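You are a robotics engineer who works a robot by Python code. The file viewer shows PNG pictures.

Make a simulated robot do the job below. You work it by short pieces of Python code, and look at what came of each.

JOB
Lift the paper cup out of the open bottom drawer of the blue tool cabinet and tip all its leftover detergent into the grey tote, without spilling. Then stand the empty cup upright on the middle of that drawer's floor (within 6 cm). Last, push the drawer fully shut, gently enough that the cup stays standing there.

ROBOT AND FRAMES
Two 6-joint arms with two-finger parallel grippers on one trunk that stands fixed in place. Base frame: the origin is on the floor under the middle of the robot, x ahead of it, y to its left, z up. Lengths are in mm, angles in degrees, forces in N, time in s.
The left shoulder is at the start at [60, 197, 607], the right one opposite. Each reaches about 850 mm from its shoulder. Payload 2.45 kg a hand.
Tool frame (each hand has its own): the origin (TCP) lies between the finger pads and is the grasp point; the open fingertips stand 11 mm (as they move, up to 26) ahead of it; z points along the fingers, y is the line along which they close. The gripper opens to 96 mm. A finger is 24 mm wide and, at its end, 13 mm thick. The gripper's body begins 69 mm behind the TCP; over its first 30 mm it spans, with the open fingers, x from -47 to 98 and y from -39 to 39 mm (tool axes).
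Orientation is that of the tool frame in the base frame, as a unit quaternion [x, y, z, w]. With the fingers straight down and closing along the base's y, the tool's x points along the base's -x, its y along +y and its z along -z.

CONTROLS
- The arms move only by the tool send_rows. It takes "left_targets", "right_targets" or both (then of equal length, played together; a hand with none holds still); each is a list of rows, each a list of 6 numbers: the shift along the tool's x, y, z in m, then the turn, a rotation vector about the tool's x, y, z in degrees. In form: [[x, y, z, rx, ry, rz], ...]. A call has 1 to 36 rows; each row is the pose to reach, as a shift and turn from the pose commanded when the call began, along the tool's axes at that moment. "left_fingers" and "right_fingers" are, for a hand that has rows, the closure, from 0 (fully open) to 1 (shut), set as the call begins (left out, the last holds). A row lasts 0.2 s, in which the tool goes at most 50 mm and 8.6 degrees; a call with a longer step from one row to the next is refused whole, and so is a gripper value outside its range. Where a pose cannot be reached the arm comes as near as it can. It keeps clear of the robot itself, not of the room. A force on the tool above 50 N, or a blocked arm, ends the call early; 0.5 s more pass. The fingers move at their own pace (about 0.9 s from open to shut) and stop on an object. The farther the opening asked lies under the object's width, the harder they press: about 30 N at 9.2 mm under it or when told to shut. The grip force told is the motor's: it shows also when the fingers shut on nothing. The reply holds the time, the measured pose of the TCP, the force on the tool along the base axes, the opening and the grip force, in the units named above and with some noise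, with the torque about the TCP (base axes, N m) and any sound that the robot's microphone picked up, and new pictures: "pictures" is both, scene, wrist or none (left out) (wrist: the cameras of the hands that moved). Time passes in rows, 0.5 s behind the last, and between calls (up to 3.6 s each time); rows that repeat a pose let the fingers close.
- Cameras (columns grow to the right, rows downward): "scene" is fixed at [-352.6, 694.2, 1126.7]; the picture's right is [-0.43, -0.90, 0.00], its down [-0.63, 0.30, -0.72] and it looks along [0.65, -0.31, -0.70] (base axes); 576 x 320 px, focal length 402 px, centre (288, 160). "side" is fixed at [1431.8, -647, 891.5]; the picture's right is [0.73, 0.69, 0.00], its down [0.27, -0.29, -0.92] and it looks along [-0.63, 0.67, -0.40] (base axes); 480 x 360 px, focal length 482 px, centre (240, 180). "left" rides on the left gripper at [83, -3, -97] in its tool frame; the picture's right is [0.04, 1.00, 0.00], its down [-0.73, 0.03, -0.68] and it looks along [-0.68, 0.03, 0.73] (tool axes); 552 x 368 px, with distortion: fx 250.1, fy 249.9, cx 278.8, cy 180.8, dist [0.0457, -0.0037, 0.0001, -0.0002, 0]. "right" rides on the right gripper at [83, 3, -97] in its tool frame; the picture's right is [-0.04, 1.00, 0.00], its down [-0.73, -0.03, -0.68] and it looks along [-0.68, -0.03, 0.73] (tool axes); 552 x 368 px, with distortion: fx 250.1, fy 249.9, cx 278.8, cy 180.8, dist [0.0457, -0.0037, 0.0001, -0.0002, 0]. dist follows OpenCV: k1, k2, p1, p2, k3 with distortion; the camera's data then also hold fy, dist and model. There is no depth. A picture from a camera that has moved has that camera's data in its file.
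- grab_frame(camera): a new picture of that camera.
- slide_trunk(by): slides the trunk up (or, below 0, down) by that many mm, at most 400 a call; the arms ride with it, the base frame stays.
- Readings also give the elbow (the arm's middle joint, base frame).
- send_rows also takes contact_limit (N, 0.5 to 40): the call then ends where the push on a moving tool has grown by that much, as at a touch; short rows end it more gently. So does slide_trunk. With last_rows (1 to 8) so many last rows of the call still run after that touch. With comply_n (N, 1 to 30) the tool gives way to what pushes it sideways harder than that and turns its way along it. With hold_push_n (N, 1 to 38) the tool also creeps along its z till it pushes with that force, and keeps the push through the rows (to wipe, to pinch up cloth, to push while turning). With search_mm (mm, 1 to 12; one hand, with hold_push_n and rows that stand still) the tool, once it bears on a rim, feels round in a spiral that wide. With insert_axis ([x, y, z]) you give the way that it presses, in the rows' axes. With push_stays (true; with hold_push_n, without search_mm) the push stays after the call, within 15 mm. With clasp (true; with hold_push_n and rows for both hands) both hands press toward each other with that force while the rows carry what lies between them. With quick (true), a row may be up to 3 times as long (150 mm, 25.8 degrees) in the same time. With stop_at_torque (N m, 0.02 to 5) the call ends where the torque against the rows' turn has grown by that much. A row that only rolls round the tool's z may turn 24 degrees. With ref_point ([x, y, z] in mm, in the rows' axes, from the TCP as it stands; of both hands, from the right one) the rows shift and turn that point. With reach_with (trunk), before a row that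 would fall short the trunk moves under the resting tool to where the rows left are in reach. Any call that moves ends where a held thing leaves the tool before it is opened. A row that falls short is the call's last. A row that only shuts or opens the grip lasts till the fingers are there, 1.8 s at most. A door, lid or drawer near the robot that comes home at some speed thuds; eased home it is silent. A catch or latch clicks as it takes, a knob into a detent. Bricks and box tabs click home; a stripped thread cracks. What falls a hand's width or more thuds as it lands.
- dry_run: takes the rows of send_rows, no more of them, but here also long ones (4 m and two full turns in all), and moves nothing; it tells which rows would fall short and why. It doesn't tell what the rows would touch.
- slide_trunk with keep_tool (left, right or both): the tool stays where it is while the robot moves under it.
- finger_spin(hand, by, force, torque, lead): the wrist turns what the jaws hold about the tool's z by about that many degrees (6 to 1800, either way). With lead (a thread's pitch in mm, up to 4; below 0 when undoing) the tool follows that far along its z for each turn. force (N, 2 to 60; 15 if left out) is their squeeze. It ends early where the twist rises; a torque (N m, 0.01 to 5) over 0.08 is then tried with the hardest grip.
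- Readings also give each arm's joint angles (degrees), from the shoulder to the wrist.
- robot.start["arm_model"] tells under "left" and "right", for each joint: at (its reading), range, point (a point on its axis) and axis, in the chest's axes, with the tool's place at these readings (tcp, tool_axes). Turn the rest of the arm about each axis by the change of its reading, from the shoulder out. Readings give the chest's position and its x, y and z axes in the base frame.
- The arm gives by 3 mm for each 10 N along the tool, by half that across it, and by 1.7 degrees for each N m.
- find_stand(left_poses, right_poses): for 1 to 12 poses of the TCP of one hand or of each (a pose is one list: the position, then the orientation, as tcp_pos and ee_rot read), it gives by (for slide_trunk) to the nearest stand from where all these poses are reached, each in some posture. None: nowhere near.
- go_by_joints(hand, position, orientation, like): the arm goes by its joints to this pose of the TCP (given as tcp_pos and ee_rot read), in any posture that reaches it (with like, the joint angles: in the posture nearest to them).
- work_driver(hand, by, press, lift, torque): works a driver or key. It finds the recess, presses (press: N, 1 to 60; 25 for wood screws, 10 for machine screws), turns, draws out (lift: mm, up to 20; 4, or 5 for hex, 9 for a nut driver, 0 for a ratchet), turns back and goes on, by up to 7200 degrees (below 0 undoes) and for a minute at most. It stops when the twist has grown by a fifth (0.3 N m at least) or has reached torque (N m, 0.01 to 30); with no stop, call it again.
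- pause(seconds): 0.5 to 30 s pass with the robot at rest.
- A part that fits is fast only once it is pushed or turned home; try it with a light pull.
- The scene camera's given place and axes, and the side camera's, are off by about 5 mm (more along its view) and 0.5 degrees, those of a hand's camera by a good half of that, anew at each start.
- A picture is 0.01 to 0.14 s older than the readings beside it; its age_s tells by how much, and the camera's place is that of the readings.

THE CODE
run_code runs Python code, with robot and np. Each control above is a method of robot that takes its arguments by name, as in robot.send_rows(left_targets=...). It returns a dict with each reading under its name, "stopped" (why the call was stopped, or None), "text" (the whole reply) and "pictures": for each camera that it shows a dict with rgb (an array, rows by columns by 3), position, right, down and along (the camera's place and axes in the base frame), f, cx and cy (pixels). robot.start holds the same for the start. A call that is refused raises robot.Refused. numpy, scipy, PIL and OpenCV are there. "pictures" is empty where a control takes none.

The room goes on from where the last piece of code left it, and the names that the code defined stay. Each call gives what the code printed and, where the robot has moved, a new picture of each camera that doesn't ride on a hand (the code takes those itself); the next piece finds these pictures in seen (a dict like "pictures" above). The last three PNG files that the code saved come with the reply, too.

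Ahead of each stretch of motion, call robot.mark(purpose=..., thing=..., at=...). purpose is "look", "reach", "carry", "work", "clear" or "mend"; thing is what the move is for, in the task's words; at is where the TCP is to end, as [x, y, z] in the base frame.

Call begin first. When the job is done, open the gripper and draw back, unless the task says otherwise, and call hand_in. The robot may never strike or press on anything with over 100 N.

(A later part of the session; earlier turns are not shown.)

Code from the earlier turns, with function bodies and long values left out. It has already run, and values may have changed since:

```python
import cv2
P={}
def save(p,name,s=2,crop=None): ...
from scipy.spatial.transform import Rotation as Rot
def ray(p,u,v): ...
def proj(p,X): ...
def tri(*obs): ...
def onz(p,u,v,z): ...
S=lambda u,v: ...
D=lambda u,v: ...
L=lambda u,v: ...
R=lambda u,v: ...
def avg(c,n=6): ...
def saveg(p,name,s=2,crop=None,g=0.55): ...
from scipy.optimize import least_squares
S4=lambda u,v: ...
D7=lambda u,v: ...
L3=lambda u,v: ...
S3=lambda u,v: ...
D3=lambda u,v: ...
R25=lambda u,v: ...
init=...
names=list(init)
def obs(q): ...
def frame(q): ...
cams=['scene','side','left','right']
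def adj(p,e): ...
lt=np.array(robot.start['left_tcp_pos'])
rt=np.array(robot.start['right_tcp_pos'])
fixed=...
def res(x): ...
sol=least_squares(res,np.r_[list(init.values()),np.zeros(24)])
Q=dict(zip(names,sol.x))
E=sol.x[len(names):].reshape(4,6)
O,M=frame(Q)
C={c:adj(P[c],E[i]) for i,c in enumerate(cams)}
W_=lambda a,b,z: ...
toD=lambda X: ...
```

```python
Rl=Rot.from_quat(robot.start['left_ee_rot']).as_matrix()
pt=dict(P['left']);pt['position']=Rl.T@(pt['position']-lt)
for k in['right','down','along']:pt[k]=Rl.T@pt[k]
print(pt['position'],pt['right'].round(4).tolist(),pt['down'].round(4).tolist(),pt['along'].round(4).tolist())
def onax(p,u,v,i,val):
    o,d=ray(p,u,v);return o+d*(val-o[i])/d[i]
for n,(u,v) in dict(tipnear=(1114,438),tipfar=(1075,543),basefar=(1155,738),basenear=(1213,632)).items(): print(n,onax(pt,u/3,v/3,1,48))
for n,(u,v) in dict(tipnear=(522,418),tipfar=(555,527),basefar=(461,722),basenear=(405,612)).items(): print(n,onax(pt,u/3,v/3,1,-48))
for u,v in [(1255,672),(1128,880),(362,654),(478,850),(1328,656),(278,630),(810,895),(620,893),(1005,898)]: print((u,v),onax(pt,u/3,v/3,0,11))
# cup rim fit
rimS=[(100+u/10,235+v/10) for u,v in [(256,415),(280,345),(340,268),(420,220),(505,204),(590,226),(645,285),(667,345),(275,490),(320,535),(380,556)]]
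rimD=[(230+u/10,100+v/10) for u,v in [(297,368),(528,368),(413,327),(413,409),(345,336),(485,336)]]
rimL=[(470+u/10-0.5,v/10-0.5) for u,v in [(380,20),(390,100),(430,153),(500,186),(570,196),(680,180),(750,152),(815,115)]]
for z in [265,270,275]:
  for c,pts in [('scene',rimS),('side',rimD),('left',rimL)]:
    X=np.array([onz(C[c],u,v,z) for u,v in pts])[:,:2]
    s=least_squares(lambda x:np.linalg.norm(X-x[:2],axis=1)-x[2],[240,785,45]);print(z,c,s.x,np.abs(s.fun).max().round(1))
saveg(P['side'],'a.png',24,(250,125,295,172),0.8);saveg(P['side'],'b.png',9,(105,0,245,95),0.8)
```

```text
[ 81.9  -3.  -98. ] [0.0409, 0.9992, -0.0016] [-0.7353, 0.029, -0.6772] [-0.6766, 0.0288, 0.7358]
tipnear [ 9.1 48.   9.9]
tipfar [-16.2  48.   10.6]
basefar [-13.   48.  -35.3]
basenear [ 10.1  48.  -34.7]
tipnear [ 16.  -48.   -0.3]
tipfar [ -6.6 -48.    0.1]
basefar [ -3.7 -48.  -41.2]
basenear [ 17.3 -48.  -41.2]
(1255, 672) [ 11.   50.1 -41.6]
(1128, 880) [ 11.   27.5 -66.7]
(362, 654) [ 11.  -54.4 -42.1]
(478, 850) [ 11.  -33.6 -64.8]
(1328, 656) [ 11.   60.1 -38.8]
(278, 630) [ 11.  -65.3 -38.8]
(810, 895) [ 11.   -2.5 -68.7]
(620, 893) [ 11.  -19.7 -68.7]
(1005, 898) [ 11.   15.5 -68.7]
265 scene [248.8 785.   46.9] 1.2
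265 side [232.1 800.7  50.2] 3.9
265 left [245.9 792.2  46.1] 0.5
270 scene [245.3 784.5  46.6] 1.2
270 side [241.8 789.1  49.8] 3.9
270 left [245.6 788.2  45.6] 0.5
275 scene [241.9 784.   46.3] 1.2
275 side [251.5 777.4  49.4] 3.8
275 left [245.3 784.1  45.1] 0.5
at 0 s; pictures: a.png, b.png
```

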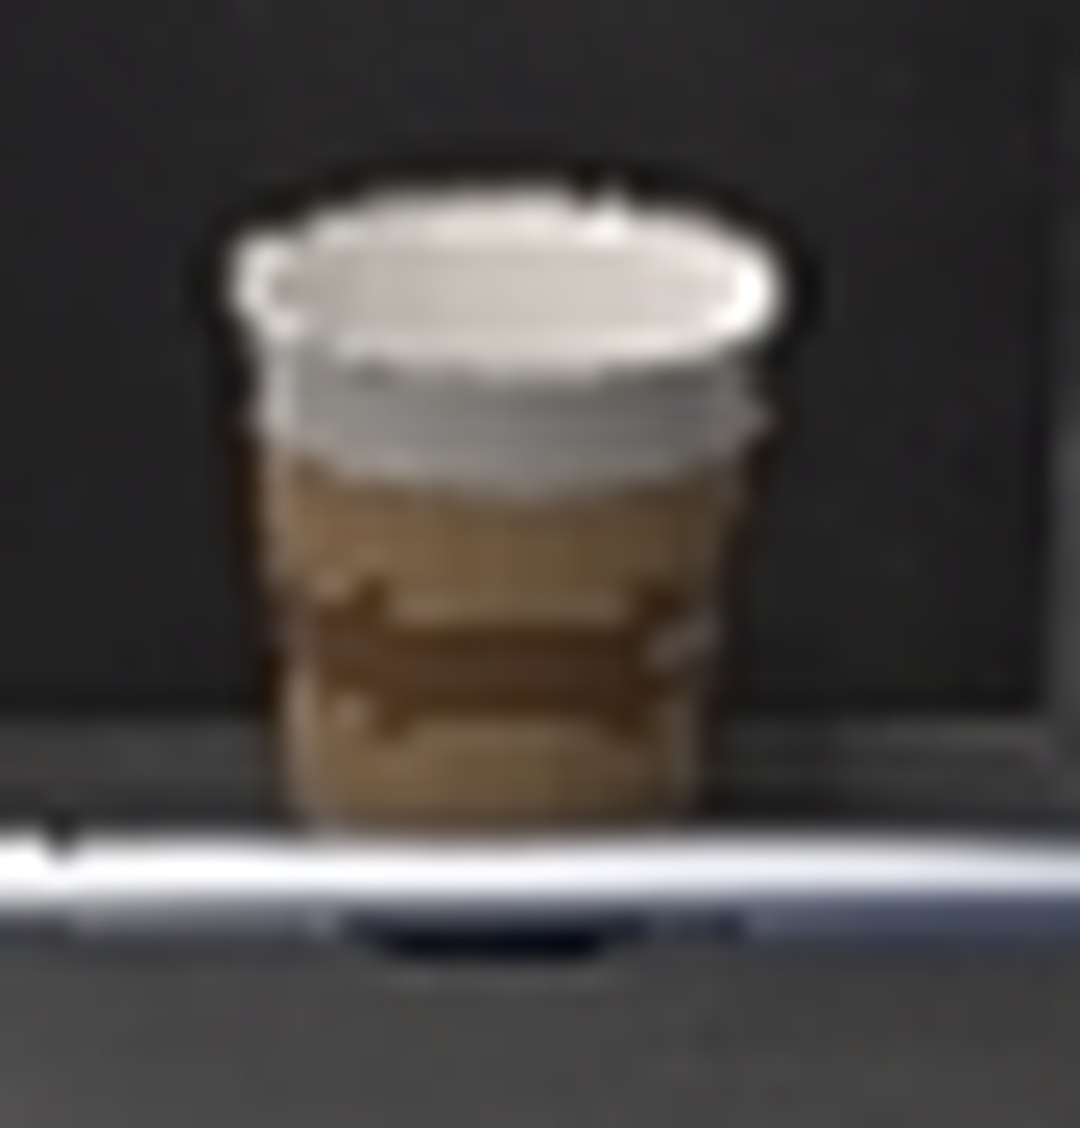

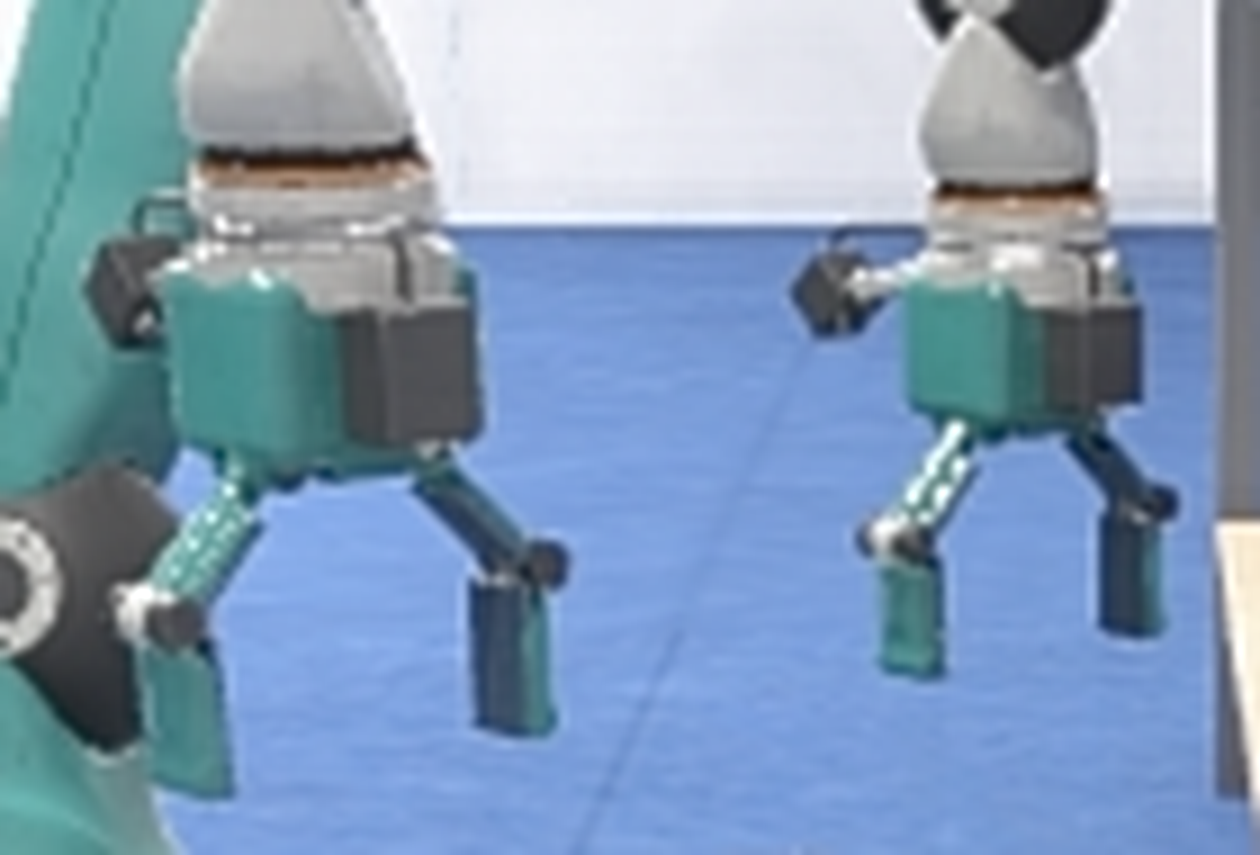

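```python
AM=robot.start['arm_model'];CH=np.array(robot.start['chest position'])
def fk(h,q,ch=None):
    m=AM[h];ch=CH if ch is None else ch
    Rm=np.eye(3);t=np.zeros(3);pts=[]
    for i in range(7):
        p=np.array(m['point'][i]);pts.append(Rm@p+t+ch)
        if i==2:continue
        a=np.array(m['axis'][i]);Ri=Rot.from_rotvec(a/np.linalg.norm(a)*np.radians(q[i]-m['at'][i])).as_matrix()
        t=t+Rm@(p-Ri@p);Rm=Rm@Ri
    return Rm@np.array(m['tcp'])+t+ch,Rm@np.array(m['tool_axes']).T,np.array(pts)
idx=[0,1,3,4,5,6]
def ik(h,X,Rm,q0,ch=None):
    rg=np.array(AM[h]['range'])[idx]
    def f(x):
        q=np.zeros(7);q[idx]=x;p,Rr,_=fk(h,q,ch)
        return np.r_[p-X,200*Rot.from_matrix(Rr@Rm.T).as_rotvec()]
    s=least_squares(f,np.clip(np.array(q0)[idx],rg[:,0]+.01,rg[:,1]-.01),bounds=(rg[:,0],rg[:,1]),max_nfev=40)
    q=np.zeros(7);q[idx]=s.x;return q,np.linalg.norm(s.fun)
def ori(yaw,pitch,roll=0):
    y,p=np.radians([yaw,pitch]);z=np.array([np.cos(y)*np.cos(p),np.sin(y)*np.cos(p),-np.sin(p)]);yy=np.array([-np.sin(y),np.cos(y),0])
    return np.c_[np.cross(yy,z),yy,z]@Rot.from_euler('z',roll,degrees=True).as_matrix()
boxes={'front':([-19,-18,-25],[0,614,261]),'handle':([-55,5,232],[-18,591,259]),'right':([0,-8,-15],[400,3,204]),'left':([0,593,-15],[400,604,204]),'floor':([0,0,-20],[400,596,0]),
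 'cab':([355,-45,-80],[830,641,1200]),'handles':([322,5,352],[356,591,1200])}
def clear(pts,rad):
    d=(pts-O)@M;out={}
    for n,(lo,hi) in boxes.items():
        out[n]=(np.linalg.norm(np.maximum(0,np.maximum(np.array(lo)-d,d-np.array(hi))),axis=1)-rad)
    tc=np.array([[492,-21,180],[881,1,180],[861,288,180],[474,265,180.]])
    tp=np.vstack([np.linspace(tc[i],tc[(i+1)%4],30) for i in range(4)])
    out['tote']=np.linalg.norm(pts[:,None]-tp[None],axis=2).min(1)-rad-10
    return out
def spheres(h,q,ch=None):
    p,Rm,J=fk(h,q,ch);S=[]
    for x in np.linspace(J[1],J[3],8):S.append((x,62,'upper'))
    for x in np.linspace(J[3],J[4],3):S.append((x,58,'elbow'))
    for x in np.linspace(J[4],J[5],7):S.append((x,48,'fore'))
    for z in [-190,-160,-130,-105]:S.append((p+Rm@[0,0,z],48,'body'))
    S.append((p+Rm@[91,0,-105],30,'cam'))
    for s in[1,-1]:
        S.append((p+Rm@[0,s*62,-39],17,'knuckle'));S.append((p+Rm@[0,s*54,5],13,'tip'))
    return np.array([s[0] for s in S]),np.array([s[1] for s in S]),[s[2] for s in S]
def worst(h,q,ch=None,other=None,n=3):
    pts,rad,nm=spheres(h,q,ch);c=clear(pts,rad)
    if other is not None:
        p2,r2,_=spheres('right' if h=='left' else 'left',other,ch);c['otherarm']=(np.linalg.norm(pts[:,None]-p2[None],axis=2)-r2).min(1)-rad
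    return sorted([(int(v.min()),k,nm[v.argmin()]) for k,v in c.items()])[:n]
qL0=np.array(robot.start['left_joint angles']);qR0=np.array(robot.start['right_joint angles'])
cup=np.array([244.5,785.5,163])
for yaw in [70,80,90,100]:
  for pitch in [35,40]:
    q,e=ik('left',cup+[0,0,68],ori(yaw,pitch),[70,70,0,70,0,-30,0]);print(yaw,pitch,q,round(e,1),worst('left',q))
mid=W_(198,298,0)
for yaw in [55,70,90,110,125]:
  for pitch in [35,40]:
    q,e=ik('left',mid+[0,0,68],ori(yaw,pitch),[50,70,0,100,0,-60,0]);print('mid',yaw,pitch,q,round(e,1),worst('left',q))
```

```text
70 35 [ 75.7  61.    0.   86.5  -3.8 -41.6  -4.9] 0.0 [(16, 'left', 'tip'), (19, 'cab', 'tip'), (23, 'floor', 'cam')]
70 40 [ 75.4  59.3   0.   85.6  -2.8 -33.9  -5.5] 0.0 [(16, 'left', 'tip'), (20, 'cab', 'tip'), (36, 'floor', 'cam')]
80 35 [ 72.   61.5   0.   86.   13.6 -42.9 -11.1] 0.0 [(12, 'cab', 'tip'), (20, 'left', 'tip'), (23, 'floor', 'cam')]
80 40 [ 72.   59.7   0.   85.1  16.1 -35.4 -13.5] 0.0 [(12, 'cab', 'tip'), (20, 'left', 'tip'), (36, 'floor', 'cam')]
90 35 [ 68.5  62.6   0.   83.4  30.5 -44.2 -17.1] 0.0 [(5, 'cab', 'tip'), (23, 'floor', 'cam'), (25, 'left', 'tip')]
90 40 [ 68.7  60.8   0.   82.6  34.3 -37.3 -20.9] 0.0 [(5, 'cab', 'tip'), (25, 'left', 'tip'), (36, 'floor', 'cam')]
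100 35 [ 65.4  64.3   0.   78.6  47.3 -45.9 -23.8] 0.0 [(0, 'cab', 'tip'), (23, 'floor', 'cam'), (32, 'left', 'tip')]
100 40 [ 65.8  62.5   0.   78.2  51.9 -39.7 -28.5] 0.0 [(0, 'cab', 'tip'), (32, 'left', 'tip'), (36, 'floor', 'cam')]
mid 55 35 [ 60.7  61.7   0.  121.   -0.3 -74.7 -12. ] 0.0 [(-28, 'front', 'fore'), (-1, 'handle', 'fore'), (23, 'floor', 'cam')]
mid 55 40 [ 60.   58.6   0.  121.3   1.5 -67.  -12.3] 0.0 [(-17, 'front', 'fore'), (5, 'handle', 'fore'), (35, 'floor', 'cam')]
mid 70 35 [ 52.8  63.1   0.  119.   20.1 -76.   -6.3] 0.0 [(-14, 'front', 'fore'), (12, 'handle', 'fore'), (23, 'floor', 'cam')]
mid 70 40 [ 52.8  60.    0.  119.4  21.1 -68.5  -7.5] 0.0 [(-3, 'front', 'fore'), (17, 'handle', 'fore'), (35, 'floor', 'cam')]
mid 90 35 [ 44.2  64.5   0.  111.4  46.7 -72.3  -3.1] 0.0 [(21, 'front', 'fore'), (23, 'floor', 'cam'), (45, 'handle', 'fore')]
mid 90 40 [ 44.8  61.6   0.  112.3  47.  -65.8  -4.8] 0.0 [(29, 'front', 'fore'), (35, 'floor', 'cam'), (50, 'handle', 'fore')]
mid 110 35 [ 39.4  66.5   0.   99.1  72.1 -69.1  -7.2] 0.0 [(23, 'floor', 'cam'), (72, 'front', 'fore'), (82, 'right', 'fore')]
mid 110 40 [ 40.2  63.6   0.  100.8  72.5 -63.5  -8.7] 0.0 [(35, 'floor', 'cam'), (76, 'front', 'fore'), (93, 'cab', 'tip')]
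mid 125 35 [ 38.1  68.8   0.   87.5  89.8 -70.2 -13.1] 0.0 [(23, 'floor', 'cam'), (68, 'right', 'fore'), (84, 'cab', 'knuckle')]
mid 125 40 [ 38.9  65.9   0.   90.   90.4 -65.  -14.1] 0.0 [(35, 'floor', 'cam'), (80, 'right', 'fore'), (84, 'cab', 'knuckle')]
at 0 s; pictures: none, as the robot has not moved
```

```python
PIT=35
def pour_ori(yaw,T,sgn):
    # cup tilted T deg sideways, tool heading kept at yaw
    p=np.radians(PIT);t=np.radians(T)
    if T<=90:
        q=np.arcsin(np.sin(p)*np.cos(t));roll=np.arctan2(np.sin(t),np.cos(p)*np.cos(t))
    else:
        q=0;roll=np.arccos(np.cos(t)/np.cos(p))
    return ori(yaw,np.degrees(q),sgn*np.degrees(roll))
uT=ori(0,PIT).T@[0,0,1]
for sgn in[-1]:
 for yaw,X in [(10,[690,80]),(25,[690,80]),(25,[720,80]),(0,[740,90])]:
  q=np.array([0,60,0,80,0,-30,0.])
  for T,z in [(0,470),(0,380),(30,320),(60,300),(90,290),(130,290)]:
    Rm=pour_ori(yaw,T,sgn);q,e=ik('left',np.r_[X,z],Rm,q);print(yaw,X,T,z,(Rm@uT).round(2).tolist(),q,round(e,1),worst('left',q,other=qR0))
```

```text
10 [690, 80] 0 470 [-0.0, -0.0, 1.0] [-16.8  54.5   0.   94.4  59.4 -39.7 -53.5] 0.0 [(-40, 'otherarm', 'fore'), (175, 'front', 'cam'), (199, 'handle', 'cam')]
10 [690, 80] 0 380 [-0.0, -0.0, 1.0] [-13.1  65.8   0.   91.4  47.4 -43.4 -41.9] 0.0 [(-62, 'otherarm', 'elbow'), (147, 'front', 'fore'), (157, 'tote', 'cam')]
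10 [690, 80] 30 320 [-0.24, 0.44, 0.87] [-10.4  76.1   0.   87.6  35.9 -51.8   3. ] 0.0 [(-38, 'otherarm', 'elbow'), (89, 'tote', 'cam'), (109, 'front', 'fore')]
10 [690, 80] 60 300 [-0.57, 0.65, 0.5] [ -8.3  85.3   0.   83.9  24.8 -67.8  39.9] 0.0 [(-15, 'otherarm', 'upper'), (73, 'tote', 'cam'), (79, 'front', 'fore')]
10 [690, 80] 90 290 [-0.71, 0.71, 0.0] [ -5.2  97.1   0.   72.8  14.7 -83.6  67.7] 0.0 [(31, 'otherarm', 'upper'), (39, 'front', 'elbow'), (53, 'tote', 'body')]
10 [690, 80] 130 290 [-0.65, 0.4, -0.64] [ -5.2  97.1   0.   72.8  14.7 -83.6 119.4] 0.0 [(31, 'otherarm', 'upper'), (39, 'front', 'elbow'), (53, 'tote', 'body')]
25 [690, 80] 0 470 [0.0, -0.0, 1.0] [-21.   59.6   0.   85.7  76.8 -50.7 -57.7] 0.0 [(-63, 'otherarm', 'elbow'), (207, 'front', 'cam'), (207, 'handle', 'upper')]
25 [690, 80] 0 380 [0.0, -0.0, 1.0] [-17.6  70.5   0.   82.6  67.5 -51.4 -47.5] 0.0 [(-44, 'otherarm', 'elbow'), (149, 'tote', 'cam'), (180, 'front', 'fore')]
25 [690, 80] 30 320 [-0.35, 0.36, 0.87] [-15.4  80.7   0.   78.1  57.2 -57.1  -3. ] 0.0 [(-46, 'otherarm', 'elbow'), (87, 'tote', 'cam'), (144, 'front', 'fore')]
25 [690, 80] 60 300 [-0.72, 0.48, 0.5] [-14.2  90.2   0.   73.   46.  -70.5  34.3] 0.0 [(-14, 'otherarm', 'upper'), (76, 'tote', 'cam'), (111, 'front', 'elbow')]
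25 [690, 80] 90 290 [-0.87, 0.5, 0.0] [-11.8 102.7   0.   59.9  35.2 -84.1  61.6] 0.0 [(49, 'otherarm', 'upper'), (52, 'tote', 'fore'), (70, 'front', 'elbow')]
25 [690, 80] 130 290 [-0.73, 0.22, -0.64] [-11.8 102.7   0.   59.9  35.2 -84.1 113.3] 0.0 [(49, 'otherarm', 'upper'), (50, 'tote', 'knuckle'), (70, 'front', 'elbow')]
25 [720, 80] 0 470 [0.0, -0.0, 1.0] [-19.8  63.3   0.   76.4  80.4 -48.9 -64.7] 0.0 [(-61, 'otherarm', 'elbow'), (206, 'handle', 'upper'), (228, 'front', 'cam')]
25 [720, 80] 0 380 [0.0, -0.0, 1.0] [-16.6  73.8   0.   73.1  71.3 -48.8 -54.8] 0.0 [(-52, 'otherarm', 'elbow'), (149, 'tote', 'cam'), (187, 'front', 'fore')]
25 [720, 80] 30 320 [-0.35, 0.36, 0.87] [-14.5  83.7   0.   68.4  60.2 -53.3  -9.7] 0.0 [(-40, 'otherarm', 'elbow'), (87, 'tote', 'cam'), (144, 'front', 'elbow')]
25 [720, 80] 60 300 [-0.72, 0.48, 0.5] [-13.3  93.    0.   63.2  47.1 -65.4  29. ] 0.0 [(-2, 'otherarm', 'upper'), (76, 'tote', 'cam'), (106, 'front', 'elbow')]
25 [720, 80] 90 290 [-0.87, 0.5, 0.0] [-11.  106.4   0.   47.8  35.3 -77.   56.9] 0.0 [(52, 'tote', 'fore'), (55, 'handle', 'upper'), (63, 'front', 'elbow')]
25 [720, 80] 130 290 [-0.73, 0.22, -0.64] [-11.  106.4   0.   47.8  35.3 -77.  108.6] 0.0 [(49, 'tote', 'knuckle'), (55, 'handle', 'upper'), (63, 'front', 'elbow')]
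0 [740, 90] 0 470 [0.0, 0.0, 1.0] [-11.   56.9   0.   83.9  54.1 -25.6 -61.4] 0.0 [(-16, 'otherarm', 'fore'), (192, 'front', 'cam'), (204, 'handle', 'upper')]
0 [740, 90] 0 380 [0.0, 0.0, 1.0] [ -7.6  67.7   0.   80.8  38.  -29.5 -46.5] 0.0 [(-23, 'otherarm', 'elbow'), (148, 'front', 'fore'), (168, 'handle', 'fore')]
0 [740, 90] 30 320 [-0.17, 0.47, 0.87] [ -4.7  77.2   0.   77.3  23.  -38.1   1.4] 0.0 [(-9, 'otherarm', 'elbow'), (97, 'tote', 'cam'), (102, 'front', 'fore')]
0 [740, 90] 60 300 [-0.45, 0.74, 0.5] [ -2.1  85.6   0.   74.4   9.4 -54.5  40.5] 0.0 [(12, 'otherarm', 'upper'), (64, 'front', 'fore'), (74, 'tote', 'cam')]
0 [740, 90] 90 290 [-0.57, 0.82, 0.0] [  1.   97.4   0.   62.7  -1.1 -70.   70.3] 0.0 [(16, 'front', 'elbow'), (35, 'handle', 'elbow'), (56, 'otherarm', 'upper')]
0 [740, 90] 130 290 [-0.57, 0.51, -0.64] [  1.   97.4   0.   62.7  -1.1 -70.  122. ] 0.0 [(16, 'front', 'elbow'), (35, 'handle', 'elbow'), (56, 'otherarm', 'upper')]
at 0 s; pictures: none, as the robot has not moved
```

```python
from scipy.spatial.transform import Slerp
from scipy.interpolate import PchipInterpolator
cmd={'left':(lt.copy(),ori(0,90)),'right':(rt.copy(),ori(0,90))}
def rows(h,poses):
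    X0,R0=cmd[h]
    return [list(map(float,np.r_[R0.T@(X-X0)/1000,Rot.from_matrix(R0.T@Rm).as_rotvec(degrees=True)])) for X,Rm in poses]
def ease(n):
    t=np.arange(1,n+1)/n;return t*t*(3-2*t)
def line(A,B,n):
    sl=Slerp([0,1],Rot.from_matrix([A[1],B[1]]))
    return [(A[0]+(B[0]-A[0])*s,sl(s).as_matrix()) for s in ease(n)]
def steps(h,poses):
    ps=[cmd[h]]+poses
    return max(np.linalg.norm(a[0]-b[0]) for a,b in zip(ps,ps[1:])).round(1),max(np.degrees(Rot.from_matrix(a[1].T@b[1]).magnitude()) for a,b in zip(ps,ps[1:])).round(1)
def go(left=None,right=None,**kw):
    a={}
    if left:a['left_targets']=rows('left',left)
    if right:a['right_targets']=rows('right',right)
    r=robot.send_rows(**a,**kw)
    for h,ps in[('left',left),('right',right)]:
        if ps: cmd[h]=ps[-1] if not r['stopped'] else (np.array(r[h+'_tcp_pos']),Rot.from_quat(r[h+'_ee_rot']).as_matrix())
    print(r['text']);return r
YG=78;Rg=ori(YG,PIT);hd=np.array([np.cos(np.radians(YG)),np.sin(np.radians(YG)),0])
Xg=cup+[0,0,64]-5*hd
pre=(Xg-Rg[:,2]*105,Rg)
n=22
pl=line(cmd['left'],pre,n)
# bow the path: out over the drawer first, then down
pl=[(X+np.array([10,45,45])*4*s*(1-s),Rm) for (X,Rm),s in zip(pl,ease(n))]
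pr=line(cmd['right'],(np.array([400,-250,650.]),ori(25,90)),n)
q=qL0;q2=qR0
for (X,Rm),(X2,R2) in zip(pl,pr):
    q,e=ik('left',X,Rm,q);q2,e2=ik('right',X2,R2,q2);print(X,q,round(e,1),worst('left',q,other=q2,n=2),round(e2,1))
print(q2,steps('left',pl),steps('right',pr))
print(robot.dry_run(left_targets=rows('left',pl),right_targets=rows('right',pr))['text'])
```

```text
[301.6 444.7 595.3] [ 33.6  -5.    0.  113.  -19.   61.5 -25.7] 0.0 [(162, 'front', 'tip'), (167, 'handles', 'knuckle')] 0.0
[300.9 452.1 593. ] [ 34.9  -4.9   0.  113.1 -19.   60.  -25.6] 0.0 [(162, 'front', 'tip'), (163, 'handles', 'knuckle')] 0.0
[299.9 463.7 589.1] [ 36.9  -4.9   0.  113.3 -19.1  57.6 -25.4] 0.0 [(159, 'handles', 'knuckle'), (161, 'front', 'tip')] 0.0
[298.3 478.6 583.5] [ 39.5  -4.6   0.  113.6 -19.1  54.2 -25. ] 0.0 [(153, 'handles', 'knuckle'), (160, 'front', 'tip')] 0.0
[296.3 496.1 576. ] [ 42.5  -4.2   0.  114.1 -19.   49.8 -24.4] 0.0 [(147, 'handles', 'knuckle'), (159, 'front', 'tip')] 0.0
[293.9 515.4 566.6] [ 45.8  -3.5   0.  114.8 -19.   44.6 -23.3] 0.0 [(140, 'handles', 'tip'), (160, 'front', 'tip')] 0.0
[290.8 535.7 555. ] [ 49.2  -2.5   0.  115.8 -19.1  38.4 -21.6] 0.0 [(131, 'handles', 'tip'), (162, 'front', 'tip')] 0.0
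[287.3 556.4 541.1] [ 52.5  -1.    0.  117.  -19.7  31.5 -19. ] 0.0 [(123, 'handles', 'tip'), (156, 'cab', 'tip')] 0.0
[283.2 576.7 525. ] [ 55.7   1.    0.  118.3 -21.6  23.8 -14.7] 0.0 [(116, 'handles', 'tip'), (148, 'front', 'cam')] 0.0
[278.7 596.2 506.8] [ 58.6   3.6   0.  119.8 -26.9  15.7  -6.5] 0.0 [(110, 'handles', 'tip'), (124, 'front', 'cam')] 0.0
[273.7 614.3 486.7] [ 61.2   6.8   0.  121.1 -47.7   7.8  17.4] 0.0 [(100, 'front', 'cam'), (108, 'handles', 'tip')] 0.0
[268.3 630.8 464.8] [  63.4   10.6    0.   122.3 -128.5    6.1  101.6] 0.0 [(78, 'front', 'cam'), (92, 'handle', 'cam')] 0.0
[262.7 645.3 441.7] [  65.2   15.     0.   123.1 -161.7   13.6  138.5] 0.0 [(60, 'front', 'cam'), (76, 'handle', 'cam')] 0.0
[256.9 657.9 417.9] [  65.9   19.8    0.   123.1 -164.    21.9  145.5] 4.0 [(53, 'front', 'cam'), (71, 'handle', 'cam')] 0.0
[251.1 668.4 393.9] [  66.3   24.9    0.   122.5 -164.    29.8  150.3] 7.9 [(57, 'front', 'cam'), (75, 'handle', 'cam')] 0.0
[245.5 676.9 370.5] [  66.8   30.1    0.   121.5 -164.    37.   154.9] 10.4 [(62, 'front', 'cam'), (81, 'handle', 'cam')] 0.0
[240.2 683.6 348.4] [  67.2   35.     0.   120.2 -164.    43.4  159.2] 11.7 [(62, 'front', 'fore'), (77, 'handle', 'fore')] 0.0
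[235.4 688.6 328.5] [  67.7   39.6    0.   118.6 -164.    48.6  162.9] 12.1 [(45, 'front', 'fore'), (62, 'handle', 'fore')] 0.0
[231.4 692.2 311.6] [  68.2   43.4    0.   116.9 -164.    52.7  165.9] 11.8 [(34, 'front', 'fore'), (52, 'handle', 'fore')] 0.0
[228.3 694.6 298.5] [  68.5   46.4    0.   115.5 -164.    55.6  168.2] 11.4 [(29, 'front', 'fore'), (47, 'handle', 'fore')] 0.0
[226.3 696.  290.2] [  68.8   48.2    0.   114.5 -164.    57.4  169.6] 10.9 [(28, 'front', 'fore'), (46, 'handle', 'fore')] 0.0
[225.6 696.5 287.2] [  68.8   48.9    0.   114.1 -164.    58.   170.1] 10.8 [(27, 'front', 'fore'), (45, 'handle', 'fore')] 0.0
[ -6.9   4.6   0.  105.4 -20.8  73.6 -11.5] (np.float64(27.9), np.float64(6.3)) (np.float64(21.0), np.float64(1.7))
left hand would fall short: row 14, 15, 16, 17, 18, 19, 20, 21, 22 (row 14: joint 4 at its end (1 is at the shoulder); short by 10.0 mm and 2.0 degrees; another posture of the arm reaches the last pose; with reach_with the robot looks for a place from which the rows are in reach)
at 0 s; pictures: scene, side
```

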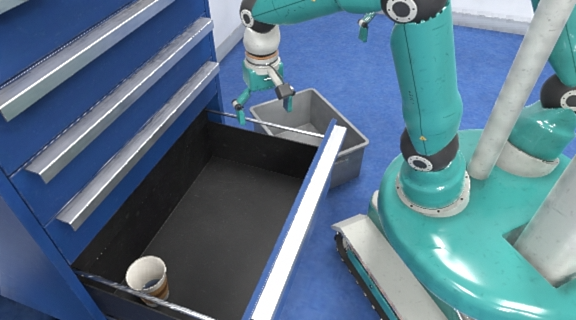

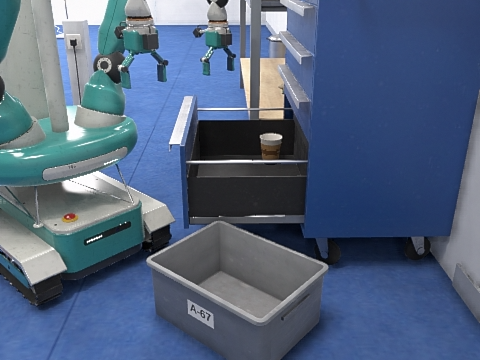

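```python
qp,e=ik('left',*pre,[70,55,0,100,10,-50,0]);print(qp,e)
def jpath(h,qa,qb,B,n,ch=None):
    A=cmd[h];pa,Ra,_=fk(h,qa,ch);pb,Rb,_=fk(h,qb,ch);out=[];qs=[]
    for s in ease(n):
        q=qa+(qb-qa)*s;p,Rm,_=fk(h,q,ch);qs.append(q)
        out.append((p+(A[0]-pa)*(1-s)+(B[0]-pb)*s,Rot.from_matrix(Rm).as_matrix()))
    out[-1]=B
    return out,qs
pl,qs=jpath('left',qL0,qp,pre,n)
for (X,Rm),q in zip(pl,qs):print(X,q,worst('left',q,n=2))
print(steps('left',pl))
print(robot.dry_run(left_targets=rows('left',pl),right_targets=rows('right',pr))['text'])
```

```text
[ 70.9  48.9   0.  114.8  10.1 -58.6  -7.2] 6.422937679488603e-13
[304.  443.2 593.9] [ 33.3  -4.8   0.  112.8 -18.6  61.6 -25.7] [(163, 'front', 'tip'), (166, 'handles', 'knuckle')]
[310.1 446.5 587.6] [ 34.   -3.8   0.  112.8 -18.1  59.5 -25.4] [(160, 'front', 'tip'), (160, 'handles', 'knuckle')]
[319.4 451.9 577.5] [ 35.   -2.4   0.  112.9 -17.3  56.2 -24.9] [(152, 'handles', 'knuckle'), (155, 'front', 'tip')]
[331.1 459.5 564.2] [ 36.4  -0.4   0.  113.  -16.3  51.8 -24.2] [(141, 'handles', 'knuckle'), (152, 'front', 'tip')]
[344.1 469.4 548.1] [ 38.1   2.    0.  113.1 -15.   46.4 -23.4] [(129, 'handles', 'knuckle'), (150, 'front', 'tip')]
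[357.4 481.6 529.7] [ 40.    4.8   0.  113.2 -13.5  40.2 -22.4] [(116, 'handles', 'knuckle'), (149, 'cab', 'knuckle')]
[369.7 496.4 509.4] [ 42.1   7.8   0.  113.3 -11.9  33.4 -21.3] [(101, 'handles', 'tip'), (134, 'cab', 'tip')]
[379.8 513.5 487.7] [ 44.5  11.1   0.  113.4 -10.1  26.  -20.2] [(89, 'handles', 'knuckle'), (118, 'cab', 'tip')]
[386.7 532.8 465.2] [ 46.9  14.6   0.  113.5  -8.2  18.2 -19. ] [(79, 'handles', 'knuckle'), (104, 'cab', 'tip')]
[389.4 553.8 442.2] [ 49.4  18.2   0.  113.7  -6.3  10.1 -17.8] [(78, 'handles', 'knuckle'), (91, 'cab', 'tip')]
[387.3 575.8 419.5] [ 52.   21.9   0.  113.8  -4.3   1.9 -16.5] [(75, 'handles', 'body'), (82, 'cab', 'tip')]
[380.2 597.8 397.4] [ 54.6  25.6   0.  113.9  -2.4  -6.4 -15.2] [(74, 'handles', 'body'), (76, 'cab', 'tip')]
[368.1 619.  376.5] [ 57.1  29.2   0.  114.1  -0.4 -14.4 -14. ] [(72, 'cab', 'tip'), (81, 'handles', 'body')]
[351.8 638.4 357.4] [ 59.6  32.7   0.  114.2   1.4 -22.3 -12.8] [(64, 'cab', 'tip'), (94, 'handles', 'body')]
[332.3 655.1 340.2] [ 61.9  36.    0.  114.3   3.2 -29.7 -11.6] [(61, 'cab', 'tip'), (96, 'front', 'fore')]
[311.  668.8 325.5] [ 64.   39.    0.  114.4   4.8 -36.5 -10.6] [(62, 'cab', 'tip'), (76, 'front', 'fore')]
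[289.4 679.3 313.3] [ 65.9  41.8   0.  114.5   6.3 -42.7  -9.6] [(58, 'front', 'fore'), (66, 'cab', 'tip')]
[269.1 686.7 303.6] [ 67.6  44.2   0.  114.6   7.6 -48.   -8.8] [(43, 'front', 'fore'), (61, 'handle', 'fore')]
[251.4 691.6 296.3] [ 69.   46.2   0.  114.7   8.6 -52.5  -8.1] [(32, 'front', 'fore'), (50, 'handle', 'fore')]
[237.6 694.6 291.2] [ 70.   47.6   0.  114.7   9.4 -55.8  -7.6] [(25, 'front', 'fore'), (43, 'handle', 'fore')]
[228.7 696.  288.2] [ 70.7  48.6   0.  114.8   9.9 -57.9  -7.3] [(20, 'front', 'fore'), (38, 'handle', 'fore')]
[225.6 696.5 287.2] [ 70.9  48.9   0.  114.8  10.1 -58.6  -7.2] [(18, 'front', 'fore'), (36, 'handle', 'fore')]
(np.float64(32.1), np.float64(6.9))
every row is in reach
at 0 s; pictures: scene, side
```

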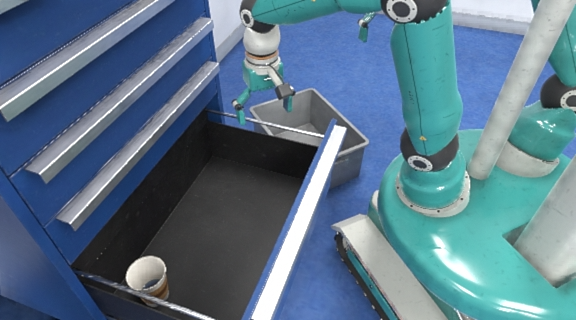

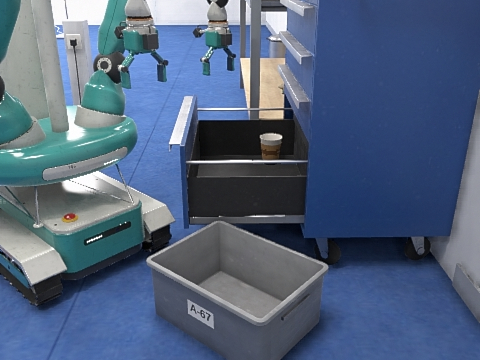

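```python
YG=80;Rg=ori(YG,PIT);hd=np.array([np.cos(np.radians(YG)),np.sin(np.radians(YG)),0])
Xg=cup+[0,0,64]-5*hd
pre=(Xg-Rg[:,2]*85+[0,0,8],Rg)
qp,e=ik('left',*pre,[70,55,0,100,10,-50,0]);print(qp,e)
def cupclear(q,c=cup):
    pts,rad,nm=spheres('left',q);d=np.hypot(np.maximum(0,np.linalg.norm(pts[:,:2]-c[:2],axis=1)-46),np.maximum(0,pts[:,2]-c[2]-110))-rad
    return int(d.min()),nm[d.argmin()]
pa=fk('left',qL0)[0];pl=[]
for t in np.arange(1,n+1)/n:
    s=t*t*(3-2*t);t1=min(1,t/0.82);s1=t1*t1*(3-2*t1)
    q=qL0+(qp-qL0)*s;q[0]=qL0[0]+(qp[0]-qL0[0])*s1
    p,Rm,_=fk('left',q);pl.append((p+(cmd['left'][0]-pa)*(1-s),Rot.from_matrix(Rm).as_matrix()));print(p,q,worst('left',q,n=2),cupclear(q))
pl[-1]=pre
print(steps('left',pl))
print(robot.dry_run(left_targets=rows('left',pl),right_targets=rows('right',pr))['text'])
```

```text
[ 70.   49.9   0.  110.6  13.5 -55.8  -8.2] 3.05837155606052e-13
[303.9 443.3 595.5] [ 33.4  -4.8   0.  112.8 -18.6  61.6 -25.7] [(163, 'front', 'tip'), (166, 'handles', 'knuckle')] (389, 'tip')
[309.  447.8 589. ] [ 34.4  -3.8   0.  112.7 -18.   59.6 -25.4] [(160, 'front', 'tip'), (160, 'handles', 'knuckle')] (382, 'tip')
[316.8 455.2 578.6] [ 35.8  -2.3   0.  112.7 -17.2  56.3 -24.9] [(152, 'handles', 'knuckle'), (155, 'front', 'tip')] (370, 'tip')
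[326.3 465.5 564.7] [ 37.7  -0.3   0.  112.6 -16.   52.  -24.3] [(141, 'handles', 'knuckle'), (152, 'front', 'tip')] (354, 'tip')
[336.5 478.8 547.9] [ 40.    2.1   0.  112.5 -14.5  46.8 -23.5] [(129, 'handles', 'knuckle'), (151, 'front', 'tip')] (335, 'tip')
[346.3 495.2 528.5] [ 42.6   4.9   0.  112.4 -12.9  40.7 -22.6] [(116, 'handles', 'knuckle'), (149, 'cab', 'knuckle')] (312, 'tip')
[354.3 514.6 507.2] [ 45.4   8.1   0.  112.3 -11.1  34.  -21.6] [(103, 'handles', 'tip'), (135, 'cab', 'tip')] (285, 'tip')
[359.6 536.6 484.3] [ 48.4  11.4   0.  112.1  -9.1  26.8 -20.5] [(91, 'handles', 'knuckle'), (120, 'cab', 'tip')] (256, 'tip')
[361.  560.7 460.6] [ 51.5  15.    0.  112.   -7.   19.2 -19.4] [(84, 'handles', 'knuckle'), (106, 'cab', 'tip')] (224, 'tip')
[357.9 586.  436.6] [ 54.5  18.7   0.  111.8  -4.8  11.3 -18.2] [(81, 'handles', 'body'), (96, 'cab', 'tip')] (190, 'tip')
[350.  611.5 412.9] [ 57.5  22.4   0.  111.7  -2.6   3.3 -17. ] [(75, 'handles', 'body'), (89, 'cab', 'tip')] (156, 'tip')
[337.6 635.8 390.1] [ 60.3  26.2   0.  111.5  -0.4  -4.8 -15.8] [(77, 'handles', 'body'), (81, 'cab', 'tip')] (123, 'tip')
[321.5 657.8 368.8] [ 62.9  29.8   0.  111.4   1.7 -12.7 -14.6] [(71, 'cab', 'tip'), (87, 'handles', 'body')] (92, 'tip')
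[303.1 676.5 349.6] [ 65.3  33.4   0.  111.2   3.8 -20.3 -13.5] [(65, 'cab', 'tip'), (97, 'front', 'cam')] (66, 'tip')
[284.1 691.3 332.7] [ 67.2  36.8   0.  111.1   5.8 -27.5 -12.4] [(63, 'cab', 'tip'), (93, 'front', 'fore')] (46, 'tip')
[266.6 701.9 318.5] [ 68.7  39.9   0.  111.    7.6 -34.2 -11.4] [(64, 'cab', 'tip'), (74, 'front', 'fore')] (33, 'tip')
[252.5 708.5 307. ] [ 69.6  42.7   0.  110.9   9.3 -40.2 -10.5] [(60, 'front', 'fore'), (66, 'cab', 'tip')] (26, 'tip')
[243.9 711.5 298.3] [ 70.   45.1   0.  110.8  10.7 -45.5  -9.7] [(50, 'front', 'fore'), (68, 'cab', 'tip')] (24, 'tip')
[239.1 712.2 291.9] [ 70.   47.2   0.  110.7  11.9 -49.8  -9.1] [(44, 'front', 'fore'), (62, 'handle', 'fore')] (25, 'tip')
[235.1 712.3 287.4] [ 70.   48.7   0.  110.6  12.8 -53.   -8.6] [(40, 'front', 'fore'), (58, 'handle', 'fore')] (27, 'tip')
[232.5 712.1 284.7] [ 70.   49.6   0.  110.6  13.3 -55.1  -8.3] [(38, 'front', 'fore'), (56, 'handle', 'fore')] (29, 'tip')
[231.5 712.  283.8] [ 70.   49.9   0.  110.6  13.5 -55.8  -8.2] [(37, 'front', 'fore'), (55, 'handle', 'fore')] (30, 'tip')
(np.float64(35.5), np.float64(7.2))
every row is in reach
at 0 s; pictures: scene, side
```

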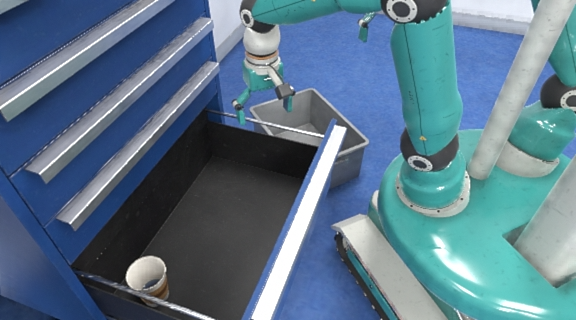

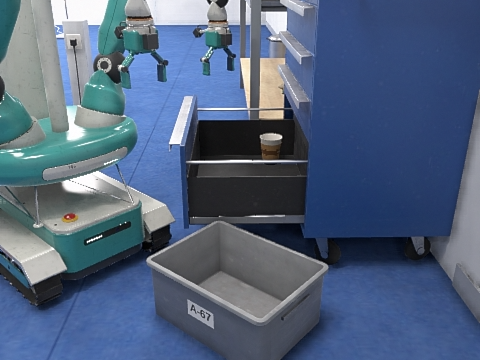

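```python
robot.mark(purpose='reach',thing='paper cup',at=pre[0].tolist())
r=go(left=pl,right=pr,left_fingers=0)
P1=avg('left');saveg(P1,'a.png',3,g=0.7)
```

```text
time_s: 5.7
left_tcp_pos: [232.6, 712.1, 284.9]
left_ee_rot: [-0.57, 0.679, 0.296, 0.356]
left_wrist_force: [-0.4, 0.5, -0.8]
left_torque: [-0.01, 0.0, -0.01]
left_width: 95.9
left_gripper_force: 0.1
left_joint angles: [70.0, 49.6, 0.0, 110.9, 13.1, -55.8, -7.9]
left_elbow: [155.1, 509.5, 694.6]
right_tcp_pos: [398.7, -248.9, 651.4]
right_ee_rot: [-0.217, 0.976, -0.002, -0.002]
right_wrist_force: [-0.3, 1.0, 0.6]
right_torque: [-0.03, 0.01, 0.02]
right_width: 96.1
right_gripper_force: 0.1
right_joint angles: [-7.3, 4.3, 0.0, 105.2, -20.8, 74.4, -11.4]
right_elbow: [119.3, -306.0, 921.9]
left joints allow a turn about the tool's z of: [160.0, -180.0]
right joints allow a turn about the tool's z of: [180.0, -160.0]
trunk travel left (down, up): [-82.0, 508.0]
chest position: [0.5, -0.2, 605.2]
chest axes: [[1.0, 0.0, -0.0004], [0.0, 1.0, -0.0001], [0.0004, 0.0001, 1.0]]
at 6 s; pictures: scene, side, a.png
```

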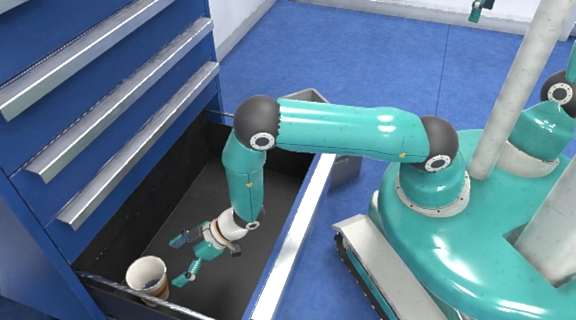

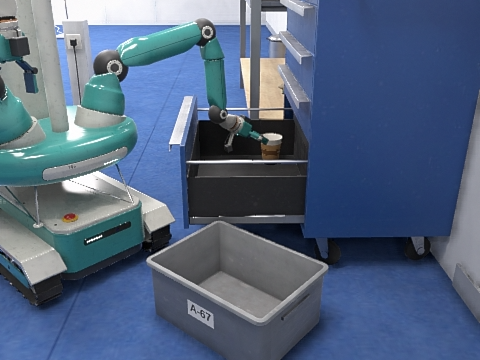

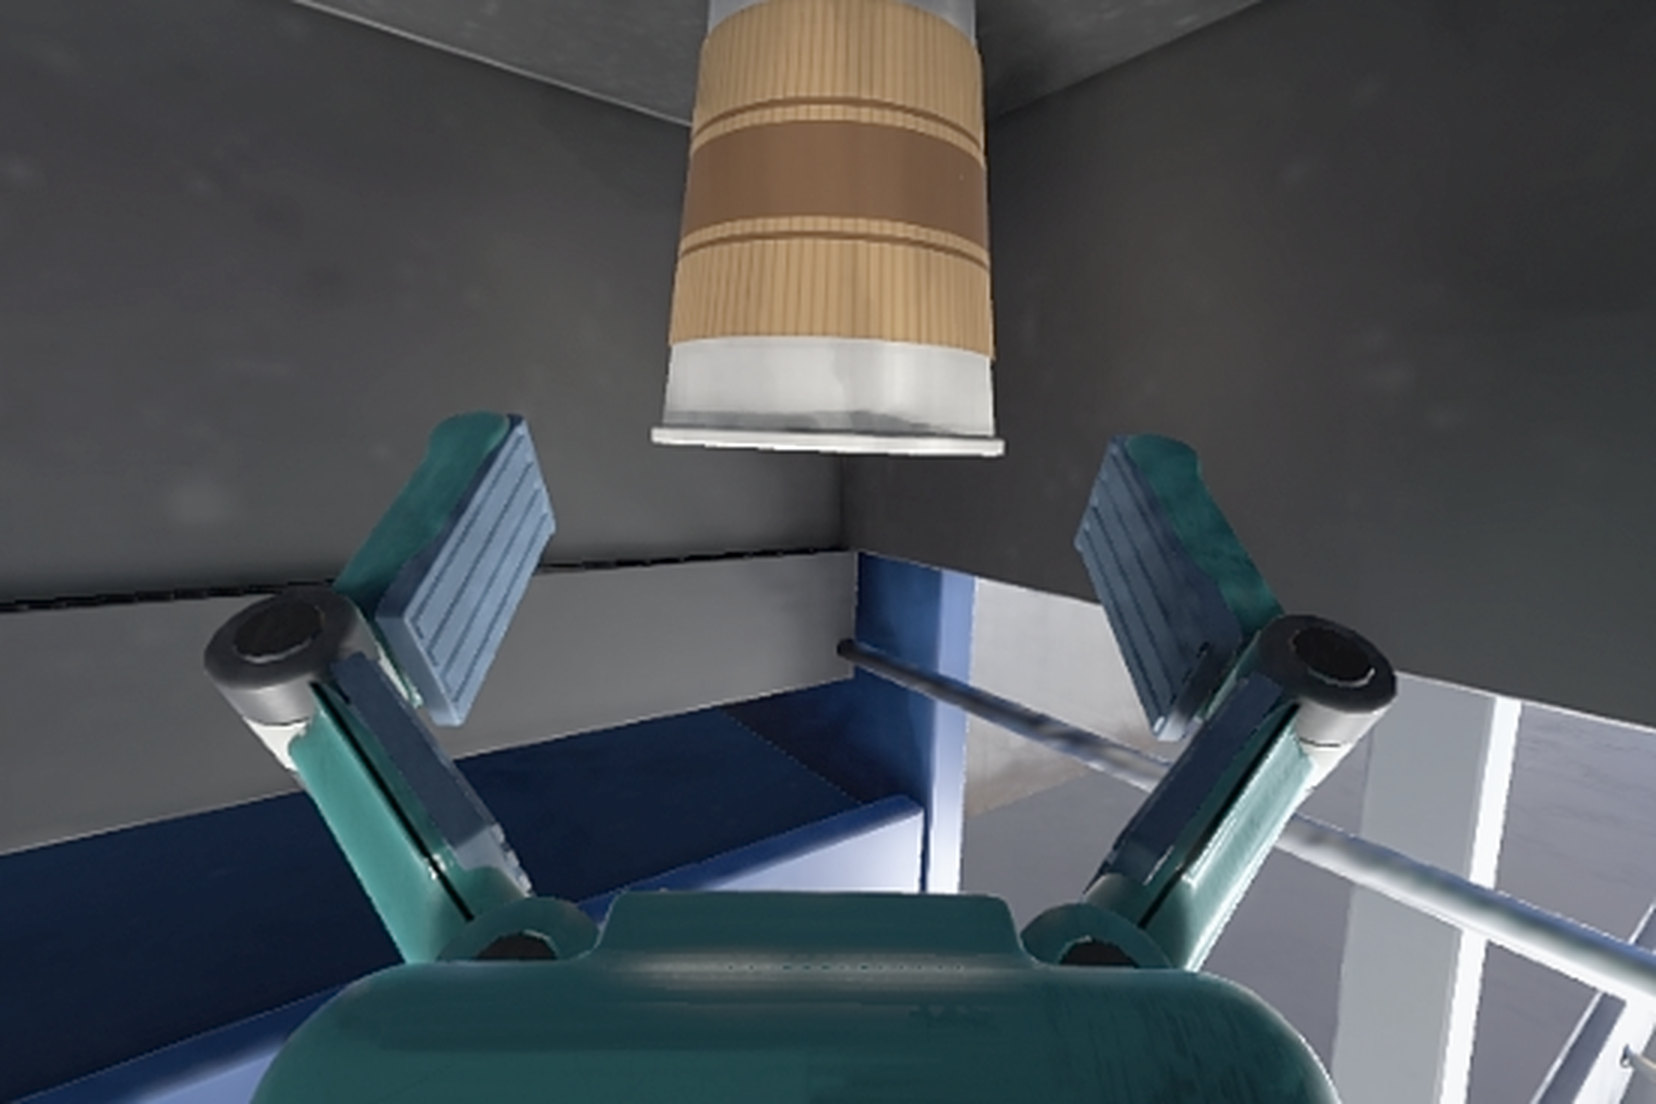

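```python
def totool(p,X,Rm):
    p=dict(p);p['position']=Rm.T@(p['position']-X)
    for k in['right','down','along']:p[k]=Rm.T@p[k]
    return p
def fromtool(p,X,Rm):
    p=dict(p);p['position']=Rm@p['position']+X
    for k in['right','down','along']:p[k]=Rm@p[k]
    return p
X1=np.array(r['left_tcp_pos']);R1=Rot.from_quat(r['left_ee_rot']).as_matrix()
pt1=totool(P1,X1,R1);print(pt1['position'])
fo=[((1,1,0),(1114,438)),((-1,1,0),(1075,543)),((-1,1,1),(1155,738)),((1,1,1),(1213,632)),((1,-1,0),(524,418)),((-1,-1,0),(555,527)),((-1,-1,1),(461,722)),((1,-1,1),(405,612))]
def res2(x):
    e=x[-10:-4];w,zt,zb,hw=x[-4:];xx=x[:-10]
    q=dict(zip(names,xx));O_,M_=frame(q);E=xx[len(names):].reshape(4,6)
    ca=adj(pt1,e);Cc={c:adj(P[c],E[i]) for i,c in enumerate(cams)}
    Cc['left']=fromtool(adj(pt,e),lt,Rl);Cc['l1']=fromtool(ca,X1,R1);rr=[]
    l1=lambda u,v:('l1',u/3,v/3)
    ob=obs(q)+[((q['Dp'],q['W'],q['Hs']),[l1(846,548)]),((q['Dp'],q['W']+1,q['Hr']),[l1(845,648)]),((q['ca'],q['cb'],q['ch']),[l1(828,450)])]
    for X,os in ob:
        for c,u,v in os:rr+=list((proj(Cc[c],O_+M_@np.array(X))[0]-[u,v])/(1.5 if c=='l1' else 0.7))
    for X,os in fixed:
        for c,u,v in os:rr+=list((proj(Cc[c],X)[0]-[u,v])/0.8)
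    for (sx,sy,b),(u,v) in fo: rr+=list((proj(ca,np.array([sx*w,sy*hw,zb if b else zt]))[0]-[u/3,v/3])/1.0)
    rr+=list((E/np.array([[5]*3+[.5]*3]*4)).ravel())+list(e/np.array([3,3,3,.3,.3,.3]))+[(hw-48)/.3,(zt-10)/2]
    return np.array(rr)
s2=least_squares(res2,np.r_[sol.x,np.zeros(6),12,10,-37,48],loss='soft_l1')
Q2=dict(zip(names,s2.x));print({k:round(float(v),1) for k,v in Q2.items()});print(s2.x[-10:].round(2).tolist(),np.abs(s2.fun).max())
eL=s2.x[-10:-4];O2,M2=frame(Q2);cup2=O2+M2@[Q2['ca'],Q2['cb'],Q2['ch']];print(cup2,R1.T@(cup2-X1))
C1=fromtool(adj(pt1,eL),X1,R1)
for a,b in [((652,436),(1005,447)),((664,420),(995,432)),((669,343),(995,358)),((681,240),(988,252)),((692,150),(984,165)),((702,42),(978,50)),((709,10),(975,20))]:
    o,d1=ray(C1,a[0]/3,a[1]/3);o,d2=ray(C1,b[0]/3,b[1]/3)
    a1,a2=np.arctan2(d1[1],d1[0]),np.arctan2(d2[1],d2[0]);Dh=np.linalg.norm((cup2-o)[:2]);hh=abs(a1-a2)/2
    print(round(np.degrees(a1+a2)/2,2),round(2*Dh*np.sin(hh),1),round(o[2]+Dh*np.cos(hh)*(d1[2]/np.hypot(*d1[:2])+d2[2]/np.hypot(*d2[:2]))/2,1),o[:2]+Dh*np.array([np.cos((a1+a2)/2),np.sin((a1+a2)/2)]))
```

```text
[ 82.9  -2.8 -98.2]
{'ox': 398.3, 'oy': 215.1, 'oz': 164.4, 'th': 45.0, 'Dp': 393.6, 'W': 593.3, 'Hs': 154.6, 'Hr': 198.2, 'fo': -18.0, 'fi': -5.0, 'fb': -16.5, 'Hf': 258.5, 'ho': -53.2, 'hb': 6.5, 'Hh': 256.0, 'h2o': 322.4, 'h2i': 354.0, 'H2': 380.7, 'ca': 293.3, 'cb': 511.6, 'ch': 110.3}
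[-2.43, 3.46, 3.67, 0.18, 0.02, 0.19, 11.53, 8.01, -33.86, 48.2] 2.385203894201352
[243.7 784.2 274.7] [-33.3   1.8  65.6]
80.26 89.0 273.1 [243.6 784.2]
80.29 83.5 269.3 [243.5 784.2]
80.29 81.1 251.2 [243.5 784.2]
80.22 75.0 226.8 [243.7 784.2]
80.27 70.2 206.7 [243.6 784.2]
80.15 64.9 182.6 [244.  784.1]
80.22 62.2 175.9 [243.7 784.2]
at 6 s; pictures: none, as the robot has not moved
```

```python
O,M=O2,M2;Q=Q2
cup=np.array([243.6,784.2,164.4])
Xg=cup+[0,0,62]-4*hd+np.array([-0.6,0,-0.5])
robot.mark(purpose='reach',thing='paper cup',at=Xg.tolist())
r=go(left=line(cmd['left'],(Xg,Rg),8))
P2=avg('left',3);saveg(P2,'a.png',2,g=0.7)
if not r['stopped'] and np.linalg.norm(r['left_wrist_force'])<3:
    r=go(left=[cmd['left']],left_fingers=1-74/96)
    P3=avg('left',3);saveg(P3,'b.png',2,g=0.7)
```

```text
time_s: 7.6
left_tcp_pos: [242.8, 779.9, 226.9]
left_ee_rot: [-0.57, 0.68, 0.295, 0.355]
left_wrist_force: [-0.1, 0.3, 0.3]
left_torque: [0.02, 0.02, -0.01]
left_width: 95.9
left_gripper_force: 0.1
left_joint angles: [72.2, 61.7, 0.0, 87.2, 12.5, -44.2, -10.0]
left_elbow: [157.2, 518.0, 624.2]
right_tcp_pos: [398.7, -248.7, 651.3]
right_ee_rot: [-0.217, 0.976, -0.002, -0.002]
right_wrist_force: [-0.2, 0.4, 0.2]
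right_torque: [-0.01, -0.04, -0.01]
right_width: 96.1
right_gripper_force: 0.1
right_joint angles: [-7.3, 4.3, 0.0, 105.2, -20.8, 74.3, -11.3]
right_elbow: [119.3, -306.0, 921.9]
left joints allow a turn about the tool's z of: [160.0, -180.0]
trunk travel left (down, up): [-82.0, 508.0]
chest position: [0.5, -0.1, 605.2]
chest axes: [[1.0, 0.0, -0.0004], [0.0, 1.0, -0.0001], [0.0004, 0.0001, 1.0]]
time_s: 8.6
left_tcp_pos: [241.8, 780.1, 226.6]
left_ee_rot: [-0.569, 0.68, 0.295, 0.356]
left_wrist_force: [-0.5, 1.2, 0.7]
left_mean force: [0.35, -0.24, 0.51]
left_torque: [-0.03, 0.01, 0.0]
left_width: 75.4
left_gripper_force: 3.9
left_joint angles: [72.2, 61.6, 0.0, 87.2, 12.5, -44.2, -10.0]
left_elbow: [157.2, 518.0, 624.2]
right_tcp_pos: [398.7, -248.8, 651.2]
right_ee_rot: [-0.217, 0.976, -0.002, -0.002]
right_wrist_force: [-1.1, 0.4, 0.0]
right_mean force: [0.1, 0.01, 0.24]
right_torque: [0.0, -0.01, -0.03]
right_width: 96.1
right_gripper_force: 0.1
right_joint angles: [-7.3, 4.3, 0.0, 105.2, -20.8, 74.3, -11.3]
right_elbow: [119.3, -306.0, 921.9]
left joints allow a turn about the tool's z of: [160.0, -180.0]
trunk travel left (down, up): [-82.0, 508.0]
chest position: [0.5, -0.2, 605.2]
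chest axes: [[1.0, 0.0, -0.0003], [0.0, 1.0, 0.0001], [0.0003, -0.0001, 1.0]]
at 9 s; pictures: scene, side, a.png, b.png
```

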